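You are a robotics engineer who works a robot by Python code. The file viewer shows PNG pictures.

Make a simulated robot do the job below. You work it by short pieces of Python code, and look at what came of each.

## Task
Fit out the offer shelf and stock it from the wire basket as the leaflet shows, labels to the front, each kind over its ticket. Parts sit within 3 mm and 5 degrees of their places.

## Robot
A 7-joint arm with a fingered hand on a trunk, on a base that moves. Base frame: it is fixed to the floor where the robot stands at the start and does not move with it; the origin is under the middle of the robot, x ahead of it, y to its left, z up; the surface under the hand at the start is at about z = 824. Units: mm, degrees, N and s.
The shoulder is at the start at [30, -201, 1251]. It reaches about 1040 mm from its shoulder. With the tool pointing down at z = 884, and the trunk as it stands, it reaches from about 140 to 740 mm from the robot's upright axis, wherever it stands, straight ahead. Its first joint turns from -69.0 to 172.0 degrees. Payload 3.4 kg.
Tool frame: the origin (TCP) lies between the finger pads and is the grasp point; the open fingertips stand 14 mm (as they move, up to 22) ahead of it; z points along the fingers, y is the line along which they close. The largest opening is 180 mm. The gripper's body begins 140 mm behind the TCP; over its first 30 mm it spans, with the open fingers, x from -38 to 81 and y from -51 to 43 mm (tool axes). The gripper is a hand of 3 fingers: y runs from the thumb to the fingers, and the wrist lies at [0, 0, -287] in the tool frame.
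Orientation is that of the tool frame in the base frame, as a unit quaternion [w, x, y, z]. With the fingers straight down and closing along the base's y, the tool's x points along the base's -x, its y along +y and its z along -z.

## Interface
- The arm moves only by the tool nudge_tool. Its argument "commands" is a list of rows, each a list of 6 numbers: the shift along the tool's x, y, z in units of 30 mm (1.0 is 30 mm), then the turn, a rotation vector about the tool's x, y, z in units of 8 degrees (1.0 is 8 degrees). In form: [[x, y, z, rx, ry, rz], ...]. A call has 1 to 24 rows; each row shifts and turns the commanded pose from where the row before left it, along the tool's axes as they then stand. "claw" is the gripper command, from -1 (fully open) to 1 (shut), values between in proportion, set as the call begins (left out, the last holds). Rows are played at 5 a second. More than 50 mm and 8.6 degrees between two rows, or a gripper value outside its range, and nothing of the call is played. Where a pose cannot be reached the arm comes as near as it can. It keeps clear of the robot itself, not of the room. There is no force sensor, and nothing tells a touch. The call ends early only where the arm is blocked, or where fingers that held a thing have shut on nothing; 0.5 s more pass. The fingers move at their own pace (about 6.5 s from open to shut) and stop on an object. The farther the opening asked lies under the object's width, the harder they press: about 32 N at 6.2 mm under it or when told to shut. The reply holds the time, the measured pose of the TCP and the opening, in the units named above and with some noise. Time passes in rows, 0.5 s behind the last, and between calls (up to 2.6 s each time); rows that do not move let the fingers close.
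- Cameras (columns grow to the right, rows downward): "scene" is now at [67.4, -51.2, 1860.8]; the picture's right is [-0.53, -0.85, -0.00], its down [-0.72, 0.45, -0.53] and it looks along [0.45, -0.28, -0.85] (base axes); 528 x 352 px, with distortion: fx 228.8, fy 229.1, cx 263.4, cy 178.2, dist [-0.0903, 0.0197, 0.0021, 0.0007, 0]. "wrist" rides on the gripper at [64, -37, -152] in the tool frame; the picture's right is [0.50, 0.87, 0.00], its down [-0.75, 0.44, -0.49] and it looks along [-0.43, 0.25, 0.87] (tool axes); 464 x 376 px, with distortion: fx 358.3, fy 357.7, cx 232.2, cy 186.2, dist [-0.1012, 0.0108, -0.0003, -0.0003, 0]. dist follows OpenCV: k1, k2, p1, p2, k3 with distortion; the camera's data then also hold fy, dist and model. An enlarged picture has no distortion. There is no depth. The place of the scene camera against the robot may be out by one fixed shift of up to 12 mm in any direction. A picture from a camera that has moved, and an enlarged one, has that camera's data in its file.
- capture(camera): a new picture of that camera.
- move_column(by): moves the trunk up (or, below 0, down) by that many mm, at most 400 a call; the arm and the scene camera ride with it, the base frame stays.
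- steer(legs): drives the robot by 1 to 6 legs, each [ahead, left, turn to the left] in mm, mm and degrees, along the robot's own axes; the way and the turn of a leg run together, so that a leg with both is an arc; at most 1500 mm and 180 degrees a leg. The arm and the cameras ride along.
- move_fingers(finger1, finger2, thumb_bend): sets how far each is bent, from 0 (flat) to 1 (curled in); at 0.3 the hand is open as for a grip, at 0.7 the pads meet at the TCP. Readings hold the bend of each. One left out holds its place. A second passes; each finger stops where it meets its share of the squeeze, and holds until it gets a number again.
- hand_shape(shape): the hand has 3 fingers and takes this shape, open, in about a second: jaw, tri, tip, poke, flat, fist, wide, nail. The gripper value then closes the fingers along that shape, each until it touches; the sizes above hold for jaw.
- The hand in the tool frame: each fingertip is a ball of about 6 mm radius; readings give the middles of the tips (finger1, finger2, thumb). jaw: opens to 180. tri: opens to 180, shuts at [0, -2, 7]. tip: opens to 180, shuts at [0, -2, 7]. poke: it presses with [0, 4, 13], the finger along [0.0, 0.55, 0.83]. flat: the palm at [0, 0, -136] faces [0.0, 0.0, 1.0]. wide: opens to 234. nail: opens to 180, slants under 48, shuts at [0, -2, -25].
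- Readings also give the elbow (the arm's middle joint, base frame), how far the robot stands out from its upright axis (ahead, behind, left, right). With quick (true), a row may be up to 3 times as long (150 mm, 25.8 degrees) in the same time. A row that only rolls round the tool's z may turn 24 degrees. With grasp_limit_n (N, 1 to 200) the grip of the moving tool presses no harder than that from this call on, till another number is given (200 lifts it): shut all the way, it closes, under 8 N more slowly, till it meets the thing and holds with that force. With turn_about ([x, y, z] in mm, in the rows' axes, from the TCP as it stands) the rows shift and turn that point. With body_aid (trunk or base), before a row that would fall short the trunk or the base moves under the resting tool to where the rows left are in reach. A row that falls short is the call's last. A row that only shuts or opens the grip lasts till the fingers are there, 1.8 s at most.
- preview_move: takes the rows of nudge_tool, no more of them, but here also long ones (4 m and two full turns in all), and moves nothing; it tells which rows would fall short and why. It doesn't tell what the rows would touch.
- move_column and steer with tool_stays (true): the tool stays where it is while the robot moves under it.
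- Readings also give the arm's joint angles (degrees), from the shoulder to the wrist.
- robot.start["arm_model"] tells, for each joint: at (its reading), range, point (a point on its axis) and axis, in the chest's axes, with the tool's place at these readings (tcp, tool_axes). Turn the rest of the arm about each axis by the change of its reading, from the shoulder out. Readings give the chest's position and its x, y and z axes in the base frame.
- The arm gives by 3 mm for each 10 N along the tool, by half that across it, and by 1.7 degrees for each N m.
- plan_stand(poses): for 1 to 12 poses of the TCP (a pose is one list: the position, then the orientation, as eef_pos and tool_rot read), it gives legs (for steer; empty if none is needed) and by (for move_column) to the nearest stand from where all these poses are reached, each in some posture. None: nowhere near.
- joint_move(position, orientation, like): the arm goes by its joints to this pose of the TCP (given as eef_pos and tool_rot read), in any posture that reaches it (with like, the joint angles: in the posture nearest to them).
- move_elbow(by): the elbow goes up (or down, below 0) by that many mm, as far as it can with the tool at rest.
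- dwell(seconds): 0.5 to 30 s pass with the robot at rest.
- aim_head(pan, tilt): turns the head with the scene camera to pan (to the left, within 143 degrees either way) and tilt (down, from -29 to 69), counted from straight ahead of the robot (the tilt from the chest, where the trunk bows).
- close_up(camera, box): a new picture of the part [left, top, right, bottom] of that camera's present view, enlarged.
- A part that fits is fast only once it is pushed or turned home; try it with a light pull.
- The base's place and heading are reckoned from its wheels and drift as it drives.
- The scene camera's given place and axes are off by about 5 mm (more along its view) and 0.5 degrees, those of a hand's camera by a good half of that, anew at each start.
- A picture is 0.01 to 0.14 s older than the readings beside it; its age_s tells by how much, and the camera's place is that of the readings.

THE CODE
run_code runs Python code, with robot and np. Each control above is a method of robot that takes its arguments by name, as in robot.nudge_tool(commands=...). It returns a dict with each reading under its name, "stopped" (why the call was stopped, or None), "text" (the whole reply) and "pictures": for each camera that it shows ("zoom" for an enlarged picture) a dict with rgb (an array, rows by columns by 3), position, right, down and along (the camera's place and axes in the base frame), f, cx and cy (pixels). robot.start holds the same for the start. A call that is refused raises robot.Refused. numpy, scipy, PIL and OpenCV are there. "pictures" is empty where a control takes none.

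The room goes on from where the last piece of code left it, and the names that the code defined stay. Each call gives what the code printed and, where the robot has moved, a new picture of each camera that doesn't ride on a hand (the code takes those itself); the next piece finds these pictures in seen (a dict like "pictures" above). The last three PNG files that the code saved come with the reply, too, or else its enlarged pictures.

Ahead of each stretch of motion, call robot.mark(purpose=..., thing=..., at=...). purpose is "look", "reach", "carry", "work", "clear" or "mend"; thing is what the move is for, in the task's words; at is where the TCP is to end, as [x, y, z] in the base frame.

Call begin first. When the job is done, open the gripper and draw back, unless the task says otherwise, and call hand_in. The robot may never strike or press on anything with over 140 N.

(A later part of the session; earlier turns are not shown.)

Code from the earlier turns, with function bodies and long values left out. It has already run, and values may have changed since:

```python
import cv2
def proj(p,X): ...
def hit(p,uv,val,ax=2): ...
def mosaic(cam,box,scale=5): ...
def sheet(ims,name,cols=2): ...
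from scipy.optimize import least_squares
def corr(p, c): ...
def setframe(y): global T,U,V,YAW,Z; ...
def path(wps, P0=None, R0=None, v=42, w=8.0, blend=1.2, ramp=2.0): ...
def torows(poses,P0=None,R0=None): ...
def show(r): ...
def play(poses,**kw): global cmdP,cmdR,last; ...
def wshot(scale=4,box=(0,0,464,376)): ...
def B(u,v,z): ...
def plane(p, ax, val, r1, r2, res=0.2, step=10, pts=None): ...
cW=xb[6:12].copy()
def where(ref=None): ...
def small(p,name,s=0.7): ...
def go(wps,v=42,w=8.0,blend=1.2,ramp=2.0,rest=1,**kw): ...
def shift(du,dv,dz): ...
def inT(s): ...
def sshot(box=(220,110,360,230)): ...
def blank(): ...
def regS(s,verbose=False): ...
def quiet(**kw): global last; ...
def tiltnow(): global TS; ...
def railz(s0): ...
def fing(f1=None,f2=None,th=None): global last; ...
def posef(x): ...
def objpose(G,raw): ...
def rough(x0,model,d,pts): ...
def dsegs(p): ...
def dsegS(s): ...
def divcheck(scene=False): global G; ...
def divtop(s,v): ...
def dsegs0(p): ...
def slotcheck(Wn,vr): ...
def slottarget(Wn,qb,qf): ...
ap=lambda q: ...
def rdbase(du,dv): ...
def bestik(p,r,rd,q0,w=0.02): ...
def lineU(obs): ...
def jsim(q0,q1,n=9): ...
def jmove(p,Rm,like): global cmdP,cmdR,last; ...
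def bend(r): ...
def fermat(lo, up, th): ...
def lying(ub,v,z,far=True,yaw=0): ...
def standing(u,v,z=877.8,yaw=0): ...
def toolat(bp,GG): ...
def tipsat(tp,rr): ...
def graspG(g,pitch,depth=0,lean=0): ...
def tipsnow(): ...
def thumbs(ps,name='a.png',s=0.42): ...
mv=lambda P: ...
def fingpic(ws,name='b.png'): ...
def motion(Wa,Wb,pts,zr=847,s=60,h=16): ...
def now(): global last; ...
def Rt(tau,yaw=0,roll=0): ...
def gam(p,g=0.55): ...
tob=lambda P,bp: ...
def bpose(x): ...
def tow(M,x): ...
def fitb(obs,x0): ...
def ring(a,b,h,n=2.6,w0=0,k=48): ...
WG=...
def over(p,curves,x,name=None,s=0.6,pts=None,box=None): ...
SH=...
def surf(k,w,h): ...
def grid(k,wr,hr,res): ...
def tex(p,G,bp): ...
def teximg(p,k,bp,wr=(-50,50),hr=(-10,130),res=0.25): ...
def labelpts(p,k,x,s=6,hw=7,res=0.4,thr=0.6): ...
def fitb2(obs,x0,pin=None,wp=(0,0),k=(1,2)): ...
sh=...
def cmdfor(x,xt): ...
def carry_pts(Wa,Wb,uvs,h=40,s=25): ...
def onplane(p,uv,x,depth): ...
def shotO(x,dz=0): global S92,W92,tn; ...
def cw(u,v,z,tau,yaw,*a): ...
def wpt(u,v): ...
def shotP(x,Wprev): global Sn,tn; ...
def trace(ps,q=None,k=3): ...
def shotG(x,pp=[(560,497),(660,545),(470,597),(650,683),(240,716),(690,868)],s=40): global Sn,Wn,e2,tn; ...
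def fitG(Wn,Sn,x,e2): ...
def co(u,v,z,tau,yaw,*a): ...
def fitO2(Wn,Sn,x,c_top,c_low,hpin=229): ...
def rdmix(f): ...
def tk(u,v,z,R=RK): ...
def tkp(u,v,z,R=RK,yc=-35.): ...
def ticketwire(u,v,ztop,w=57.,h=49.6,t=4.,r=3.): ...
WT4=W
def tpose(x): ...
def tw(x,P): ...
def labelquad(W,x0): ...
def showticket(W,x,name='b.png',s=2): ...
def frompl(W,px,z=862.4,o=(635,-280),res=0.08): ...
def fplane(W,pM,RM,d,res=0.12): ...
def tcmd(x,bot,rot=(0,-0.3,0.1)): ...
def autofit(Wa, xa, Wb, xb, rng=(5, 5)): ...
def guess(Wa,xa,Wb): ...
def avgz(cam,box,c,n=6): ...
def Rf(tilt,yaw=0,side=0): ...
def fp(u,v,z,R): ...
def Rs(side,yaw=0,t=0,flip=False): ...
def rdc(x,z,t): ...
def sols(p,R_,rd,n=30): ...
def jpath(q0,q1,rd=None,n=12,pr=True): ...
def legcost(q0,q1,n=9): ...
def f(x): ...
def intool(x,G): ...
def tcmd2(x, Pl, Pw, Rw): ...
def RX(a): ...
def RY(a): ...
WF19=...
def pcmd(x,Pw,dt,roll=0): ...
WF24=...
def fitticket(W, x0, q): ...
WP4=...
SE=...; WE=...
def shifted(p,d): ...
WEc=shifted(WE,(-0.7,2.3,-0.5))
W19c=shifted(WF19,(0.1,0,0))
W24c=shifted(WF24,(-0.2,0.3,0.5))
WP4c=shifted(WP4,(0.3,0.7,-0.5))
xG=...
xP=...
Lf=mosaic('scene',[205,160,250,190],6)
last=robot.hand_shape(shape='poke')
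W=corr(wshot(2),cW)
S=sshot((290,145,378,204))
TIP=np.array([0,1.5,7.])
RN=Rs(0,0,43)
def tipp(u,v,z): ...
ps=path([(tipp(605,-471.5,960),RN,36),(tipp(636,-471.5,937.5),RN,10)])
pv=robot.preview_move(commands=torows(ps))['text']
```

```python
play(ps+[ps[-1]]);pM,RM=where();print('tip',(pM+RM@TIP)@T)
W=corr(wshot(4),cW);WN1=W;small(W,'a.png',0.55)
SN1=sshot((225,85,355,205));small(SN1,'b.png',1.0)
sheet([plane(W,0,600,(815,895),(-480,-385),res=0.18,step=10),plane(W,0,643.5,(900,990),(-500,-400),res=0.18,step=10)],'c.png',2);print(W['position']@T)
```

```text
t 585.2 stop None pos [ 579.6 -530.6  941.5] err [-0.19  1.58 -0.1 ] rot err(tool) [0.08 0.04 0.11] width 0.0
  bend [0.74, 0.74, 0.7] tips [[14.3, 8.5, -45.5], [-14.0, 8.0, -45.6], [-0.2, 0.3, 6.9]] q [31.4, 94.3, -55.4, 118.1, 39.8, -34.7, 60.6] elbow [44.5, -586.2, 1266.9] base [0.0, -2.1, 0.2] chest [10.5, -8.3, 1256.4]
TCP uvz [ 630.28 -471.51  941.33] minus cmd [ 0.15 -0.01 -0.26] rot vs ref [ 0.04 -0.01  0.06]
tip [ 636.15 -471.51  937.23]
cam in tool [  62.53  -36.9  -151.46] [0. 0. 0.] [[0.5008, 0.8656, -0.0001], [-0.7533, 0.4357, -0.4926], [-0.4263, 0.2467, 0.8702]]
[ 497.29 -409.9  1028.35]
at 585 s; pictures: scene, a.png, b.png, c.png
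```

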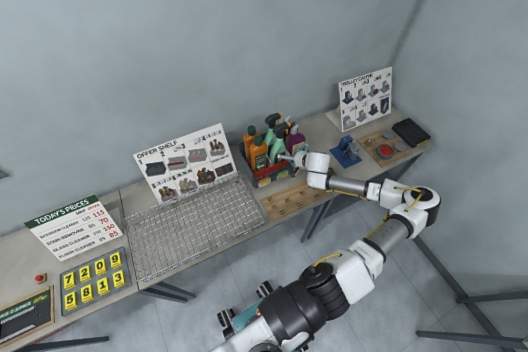

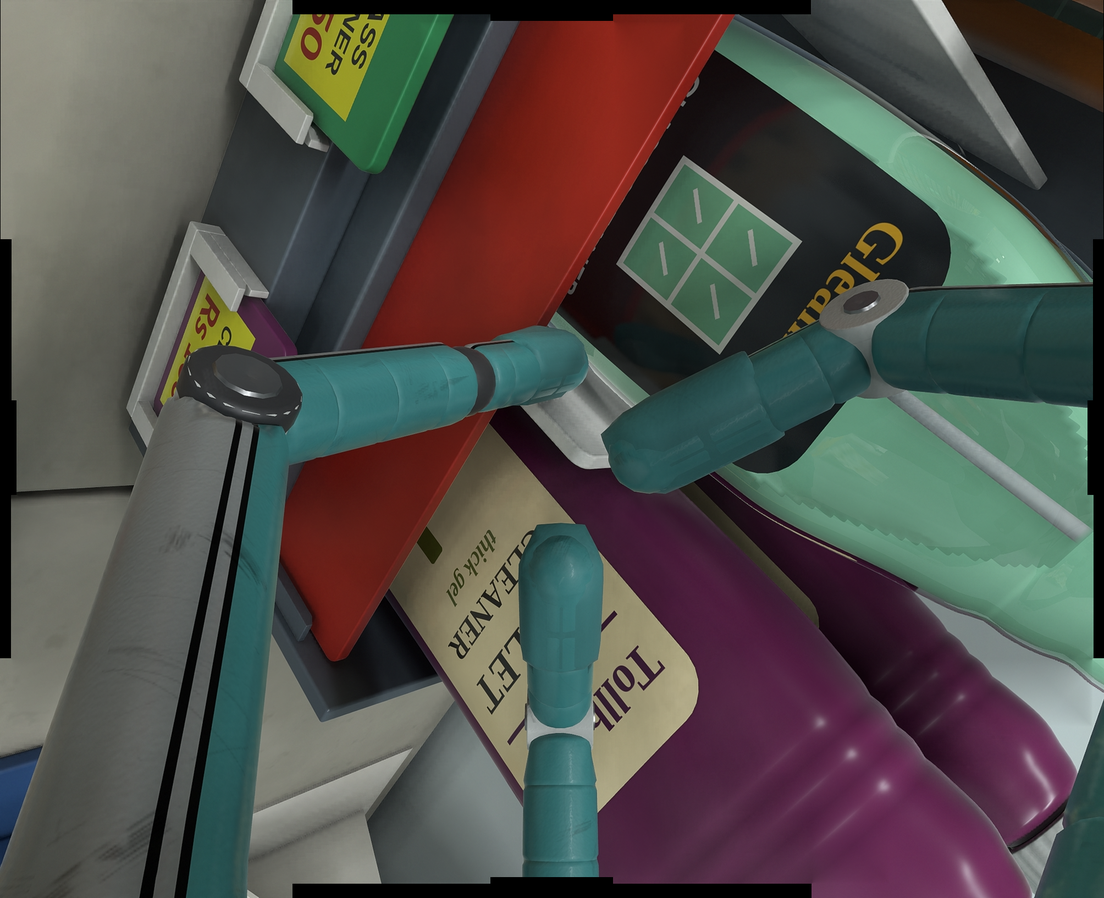

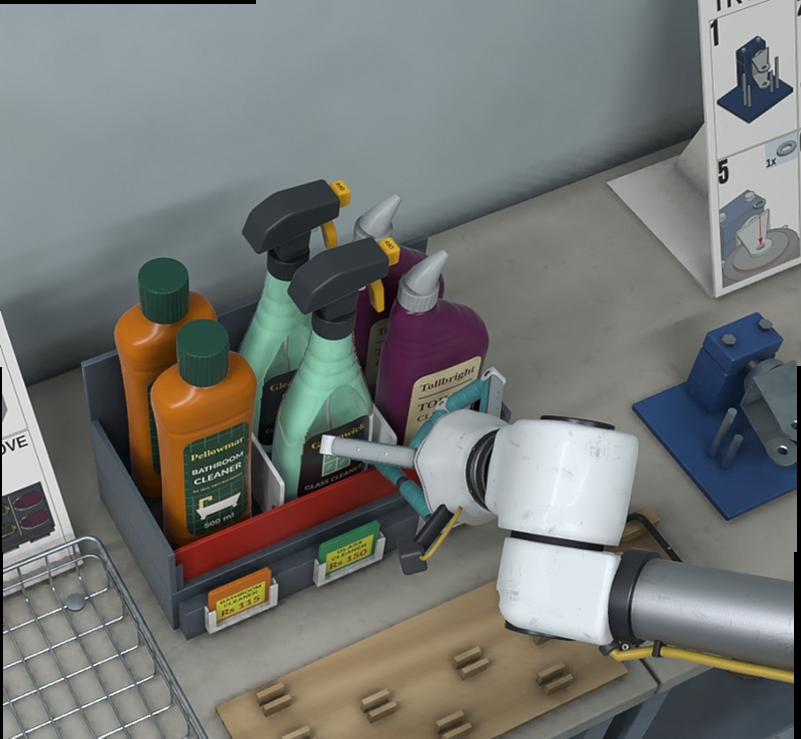

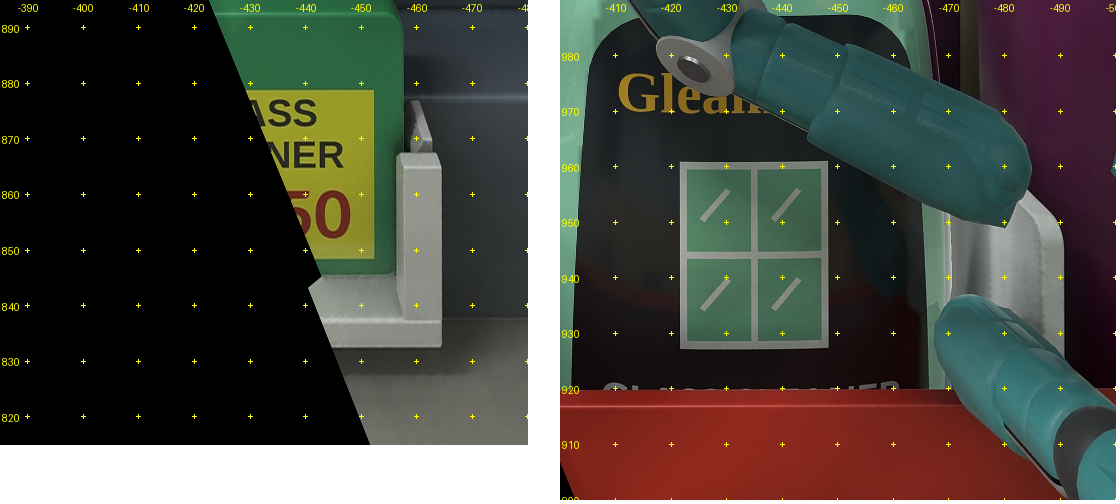

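```python
def trk(Wa,Wb,X,h=30,s=40):
    a=proj(Wa,X)[0];b=proj(Wb,X)[0];sc=np.linalg.norm(X-Wa['position'])/np.linalg.norm(X-Wb['position'])
    M=np.array([[sc,0,h-sc*a[0]],[0,sc,h-sc*a[1]]]);t=cv2.warpAffine(Wa['rgb'],M,(2*h+1,2*h+1));I=cv2.getRectSubPix(Wb['rgb'],(2*(h+s)+1,2*(h+s)+1),(float(b[0]),float(b[1])))
    m=cv2.matchTemplate(I,t,cv2.TM_CCOEFF_NORMED);j,i=np.unravel_index(np.argmax(m[1:-1,1:-1]),(2*s-1,2*s-1));j+=1;i+=1;sub=lambda l,c,r:0.5*(l-r)/(l-2*c+r)
    return b+[i+sub(*m[j,i-1:i+2])-s,j+sub(*m[j-1:j+2,i])-s],m[j,i]
def on(uv,u): return T@hit(inT(WN1),np.array(uv)/0.55,u,0)
STAT=[on((303,143),601),on((240,81),601),on((190,223),601),on((233,309),601),on((342,659),631),on((487,703),646),on((460,583),645.5),on((1043,185),779)]
WIN=[on(a,644.3) for a in((684,158),(799,241),(721,351),(619,262),(700,255))]
def bshift(W):
    ob=[(X,)+trk(WN1,W,X) for X in STAT];ob=[o for o in ob if o[2]>0.85]
    f=lambda c:np.concatenate([proj(corr(W,c),X)[0]-uv for X,uv,_ in ob]+[c[3:]*2])
    o=least_squares(f,np.zeros(6),loss='soft_l1');Wc=corr(W,o.x);print('static',len(ob),np.abs(o.fun).max().round(1),'hand moved',(Wc['position']-WN1['position'])@T)
    ob=[(X,)+trk(WN1,Wc,X,26,60) for X in WIN];c0=np.array([669,-435,884.])
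    g=lambda x:np.concatenate([proj(Wc,T@(c0+x[:3]+tpose(x)@(X@T-c0)))[0]-uv for X,uv,_ in ob])
    o=least_squares(lambda y:g(np.r_[y[0],y[1],0,0,0,y[2]]),np.zeros(3));print('bottle du,dv,yaw',o.x,np.abs(o.fun).max().round(1))
    o=least_squares(g,np.zeros(6));print('free',o.x,np.abs(o.fun).max().round(1));return Wc
def heads(S):
    out=[]
    for X in(B(741,-420,1140),B(672,-400,1130),B(676,-481,1135)):
        uv,m=trk(SN1,S,X,14,14);out.append((hit(S,uv,X[2])-X)@T)
    print('head rear/nozzle vs back bottle',out[1]-out[0],out[2]-out[0])
go([(shift(9,-0.5,0),None,3),(shift(11.3,4.0,-1),None,1.2)],blend=0.4);where()
W=corr(wshot(4),cW);WN2=bshift(W);SN2=sshot((225,85,355,205));heads(SN2)
sheet([plane(Wk,0,643.5,(900,990),(-500,-400),res=0.18,step=10) for Wk in(WN1,WN2)],'c.png',2)
```

```text
t 587.7 stop None pos [ 592.3 -529.4  942.1] err [ 0.87 -0.07  1.5 ] rot err(tool) [0.08 0.04 0.11] width 0.0
  bend [0.74, 0.74, 0.7] tips [[14.3, 8.5, -45.5], [-14.0, 8.0, -45.6], [-0.2, 0.3, 6.9]] q [32.0, 91.9, -53.8, 116.7, 41.7, -36.8, 58.0] elbow [55.7, -588.5, 1250.0] base [0.0, -2.1, 0.2] chest [10.3, -8.4, 1256.4]
TCP uvz [ 641.14 -468.19  939.47] minus cmd [-0.29 -0.69 -1.13] rot vs ref [-0.01  0.02  0.15]
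cam in tool [  63.36  -39.84 -150.78] [0. 0. 0.] [[0.4994, 0.8664, -0.0012], [-0.7544, 0.434, -0.4927], [-0.4262, 0.2469, 0.8702]]
static 8 1.2 hand moved [11.7   2.64  0.7 ]
bottle du,dv,yaw [0.25 0.06 0.19] 0.4
free [ 0.33 -0.08 -0.16 -0.05  0.1   0.08] 0.2
head rear/nozzle vs back bottle [0.01 0.13 0.  ] [0.18 0.07 0.  ]
at 588 s; pictures: scene, c.png
```

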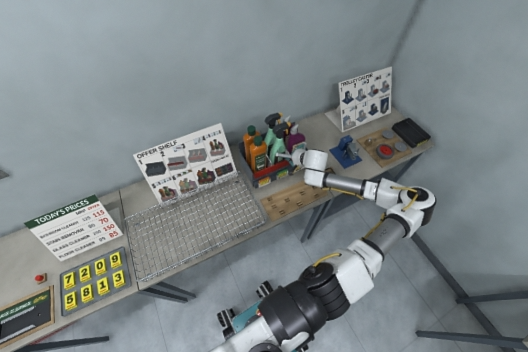

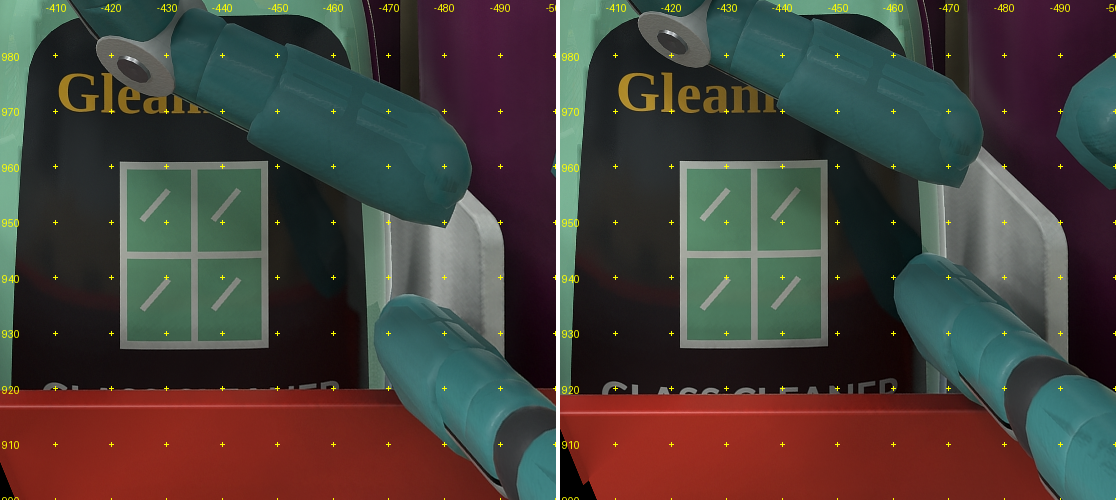

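```python
go([(shift(1.5,3.6,-1.2),None,1.5)],blend=0.4)
W=corr(wshot(4),cW);WN3=bshift(W);SN3=sshot((225,85,355,205));heads(SN3)
sheet([plane(Wk,0,643.5,(900,990),(-500,-400),res=0.18,step=10) for Wk in(WN2,WN3)],'c.png',2)
```

```text
t 589.0 stop None pos [ 594.3 -526.1  939.7] err [ 1.01 -0.2   0.3 ] rot err(tool) [0.08 0.04 0.11] width 0.0
  bend [0.74, 0.74, 0.7] tips [[14.3, 8.5, -45.5], [-14.0, 8.0, -45.6], [-0.2, 0.3, 6.9]] q [32.0, 91.4, -53.8, 116.9, 41.1, -37.3, 58.4] elbow [56.2, -585.7, 1249.1] base [0.0, -2.1, 0.2] chest [10.3, -8.5, 1256.4]
cam in tool [  62.19  -38.16 -153.59] [0. 0. 0.] [[0.5002, 0.8659, -0.0014], [-0.7545, 0.4351, -0.4912], [-0.4248, 0.2467, 0.871]]
static 8 1.8 hand moved [12.56  5.93 -0.79]
bottle du,dv,yaw [2.06 1.16 1.81] 0.8
free [ 2.17  0.96 -0.46 -0.02  0.37  1.65] 0.4
head rear/nozzle vs back bottle [0.77 1.46 0.  ] [3.47 1.39 0.  ]
at 589 s; pictures: scene, c.png
```

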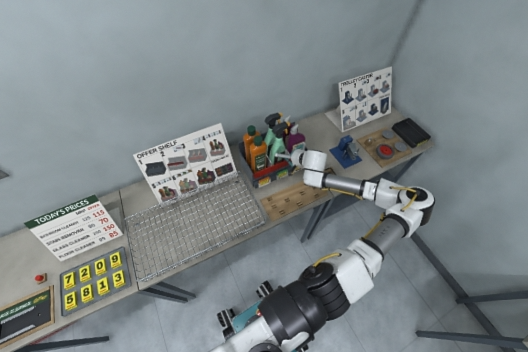

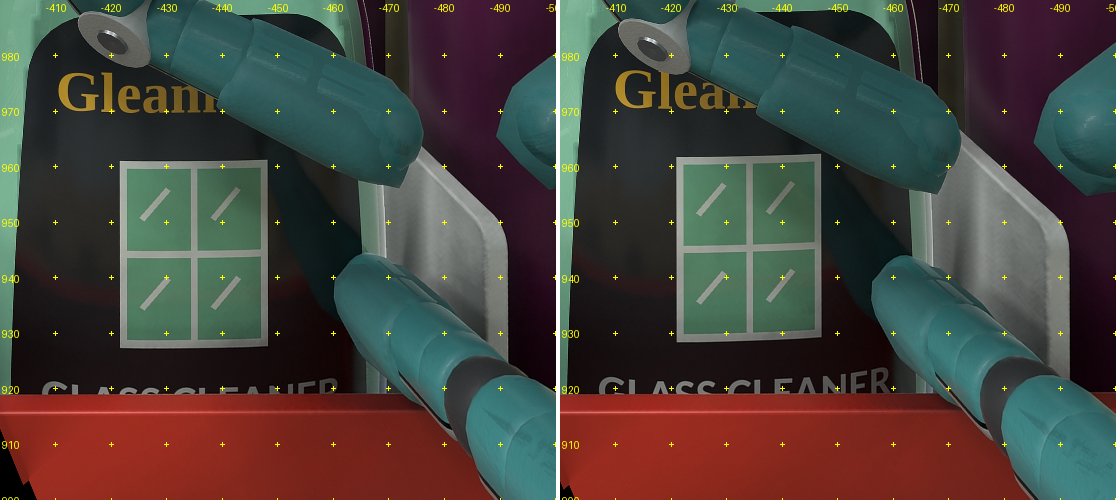

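```python
pe=B(470,-500,1010)
robot.mark(purpose='clear',thing='front glass cleaner',at=[float(x) for x in pe])
ps=path([(shift(-14,-3,4),None,8),(shift(-50,-6,25),None,25),(pe,Rs(0,4,35),38)])
pv=robot.preview_move(commands=torows(ps))['text'];print(len(ps),pv[:60])
if pv.startswith('every'):
    play(ps);last=robot.hand_shape(shape='jaw');show(last);print(tipsnow())
SF=sshot((225,85,355,205));heads(SF);small(SF,'a.png',1.3)
W=corr(wshot(3),cW);small(W,'b.png',0.7)
```

```text
10 every row is in reach
fingertips at the last pose, as now be
t 591.6 stop None pos [ 418.9 -545.  1012.5] err [ 1.29 -0.48  2.5 ] rot err(tool) [-0.15 -0.08  0.1 ] width 0.0
  bend [0.74, 0.74, 0.7] tips [[14.3, 8.5, -45.5], [-14.0, 8.0, -45.6], [-0.2, 0.3, 6.9]] q [23.0, 130.4, -59.2, 134.8, 58.7, -12.1, 52.6] elbow [-38.1, -512.0, 1476.5] base [-0.1, -2.1, 0.2] chest [9.0, -6.1, 1255.7]
t 592.5 stop None pos [ 419.1 -545.4 1012.7] err [ 1.49 -0.88  2.7 ] rot err(tool) [-0.15 -0.08  0.1 ] width 178.3
  bend [0.3, 0.3, 0.31] tips [[83.3, 47.5, 7.4], [-83.7, 47.8, 7.5], [-0.1, -95.8, 6.8]] q [22.8, 130.5, -59.1, 134.8, 58.8, -12.0, 52.6] elbow [-36.4, -511.2, 1475.3] base [0.0, -2.1, 0.2] chest [9.1, -6.1, 1255.7]
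[[ 507.98 -415.44 1031.76]
 [ 519.84 -582.02 1032.04]
 [ 396.41 -506.87  950.02]]
head rear/nozzle vs back bottle [0.76 1.35 0.  ] [3.56 1.2  0.  ]
cam in tool [  63.16  -38.84 -150.88] [0. 0. 0.] [[0.5018, 0.865, 0.0013], [-0.7533, 0.4376, -0.4909], [-0.4253, 0.2454, 0.8712]]
at 592 s; pictures: scene, a.png, b.png
```

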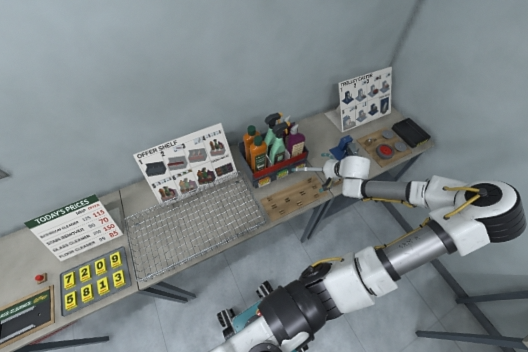

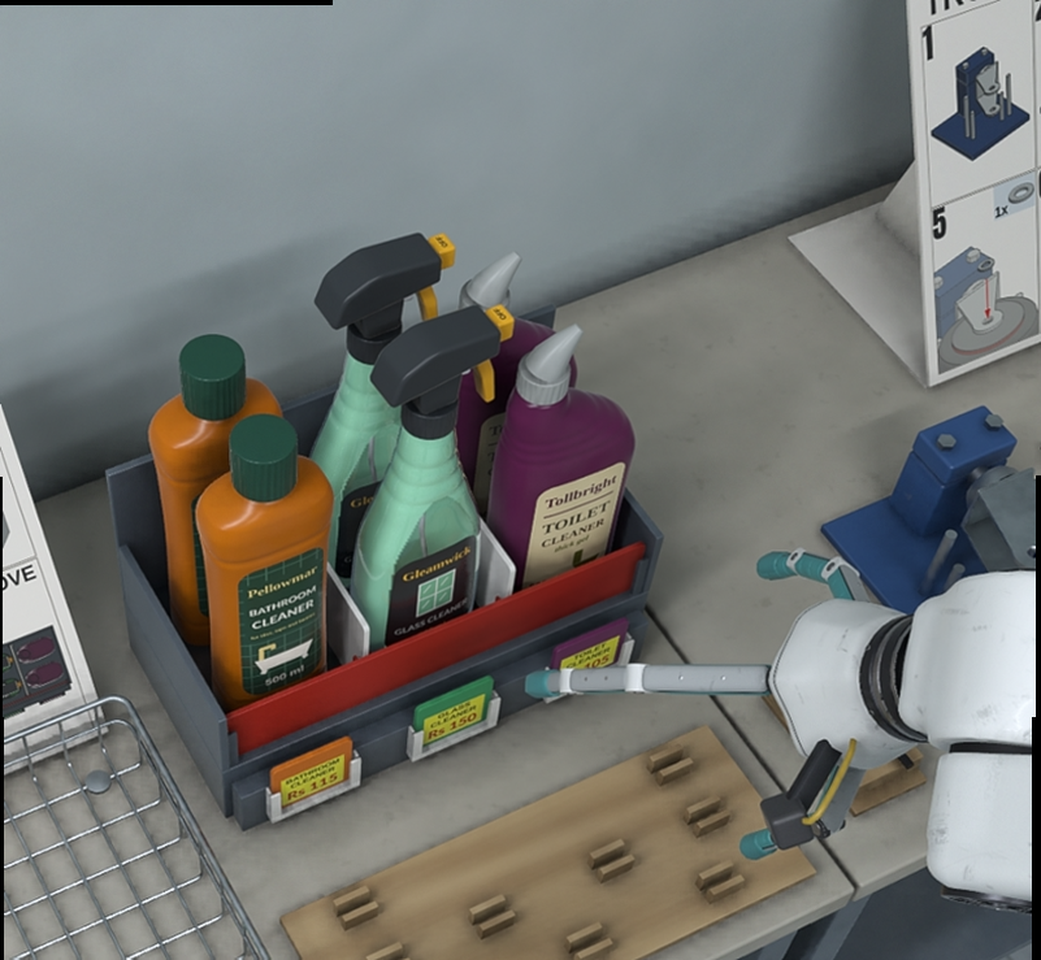

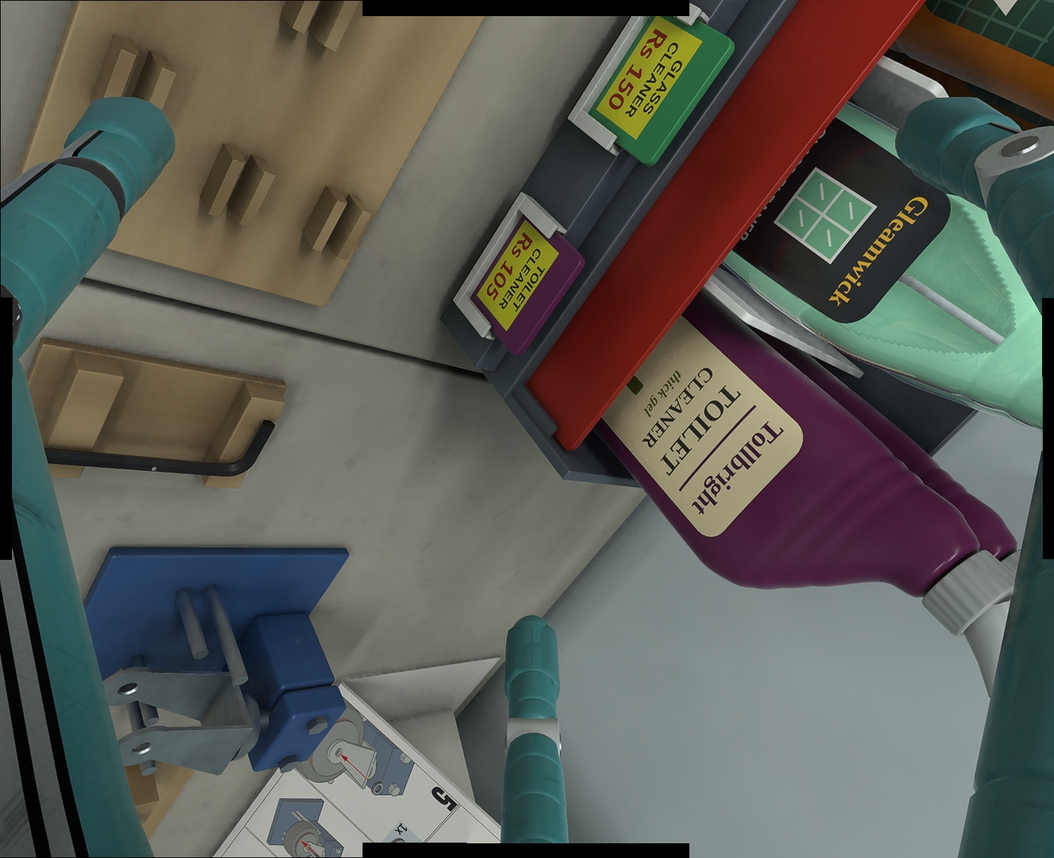

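Request:
hand_in()

```text
Handed in.
```

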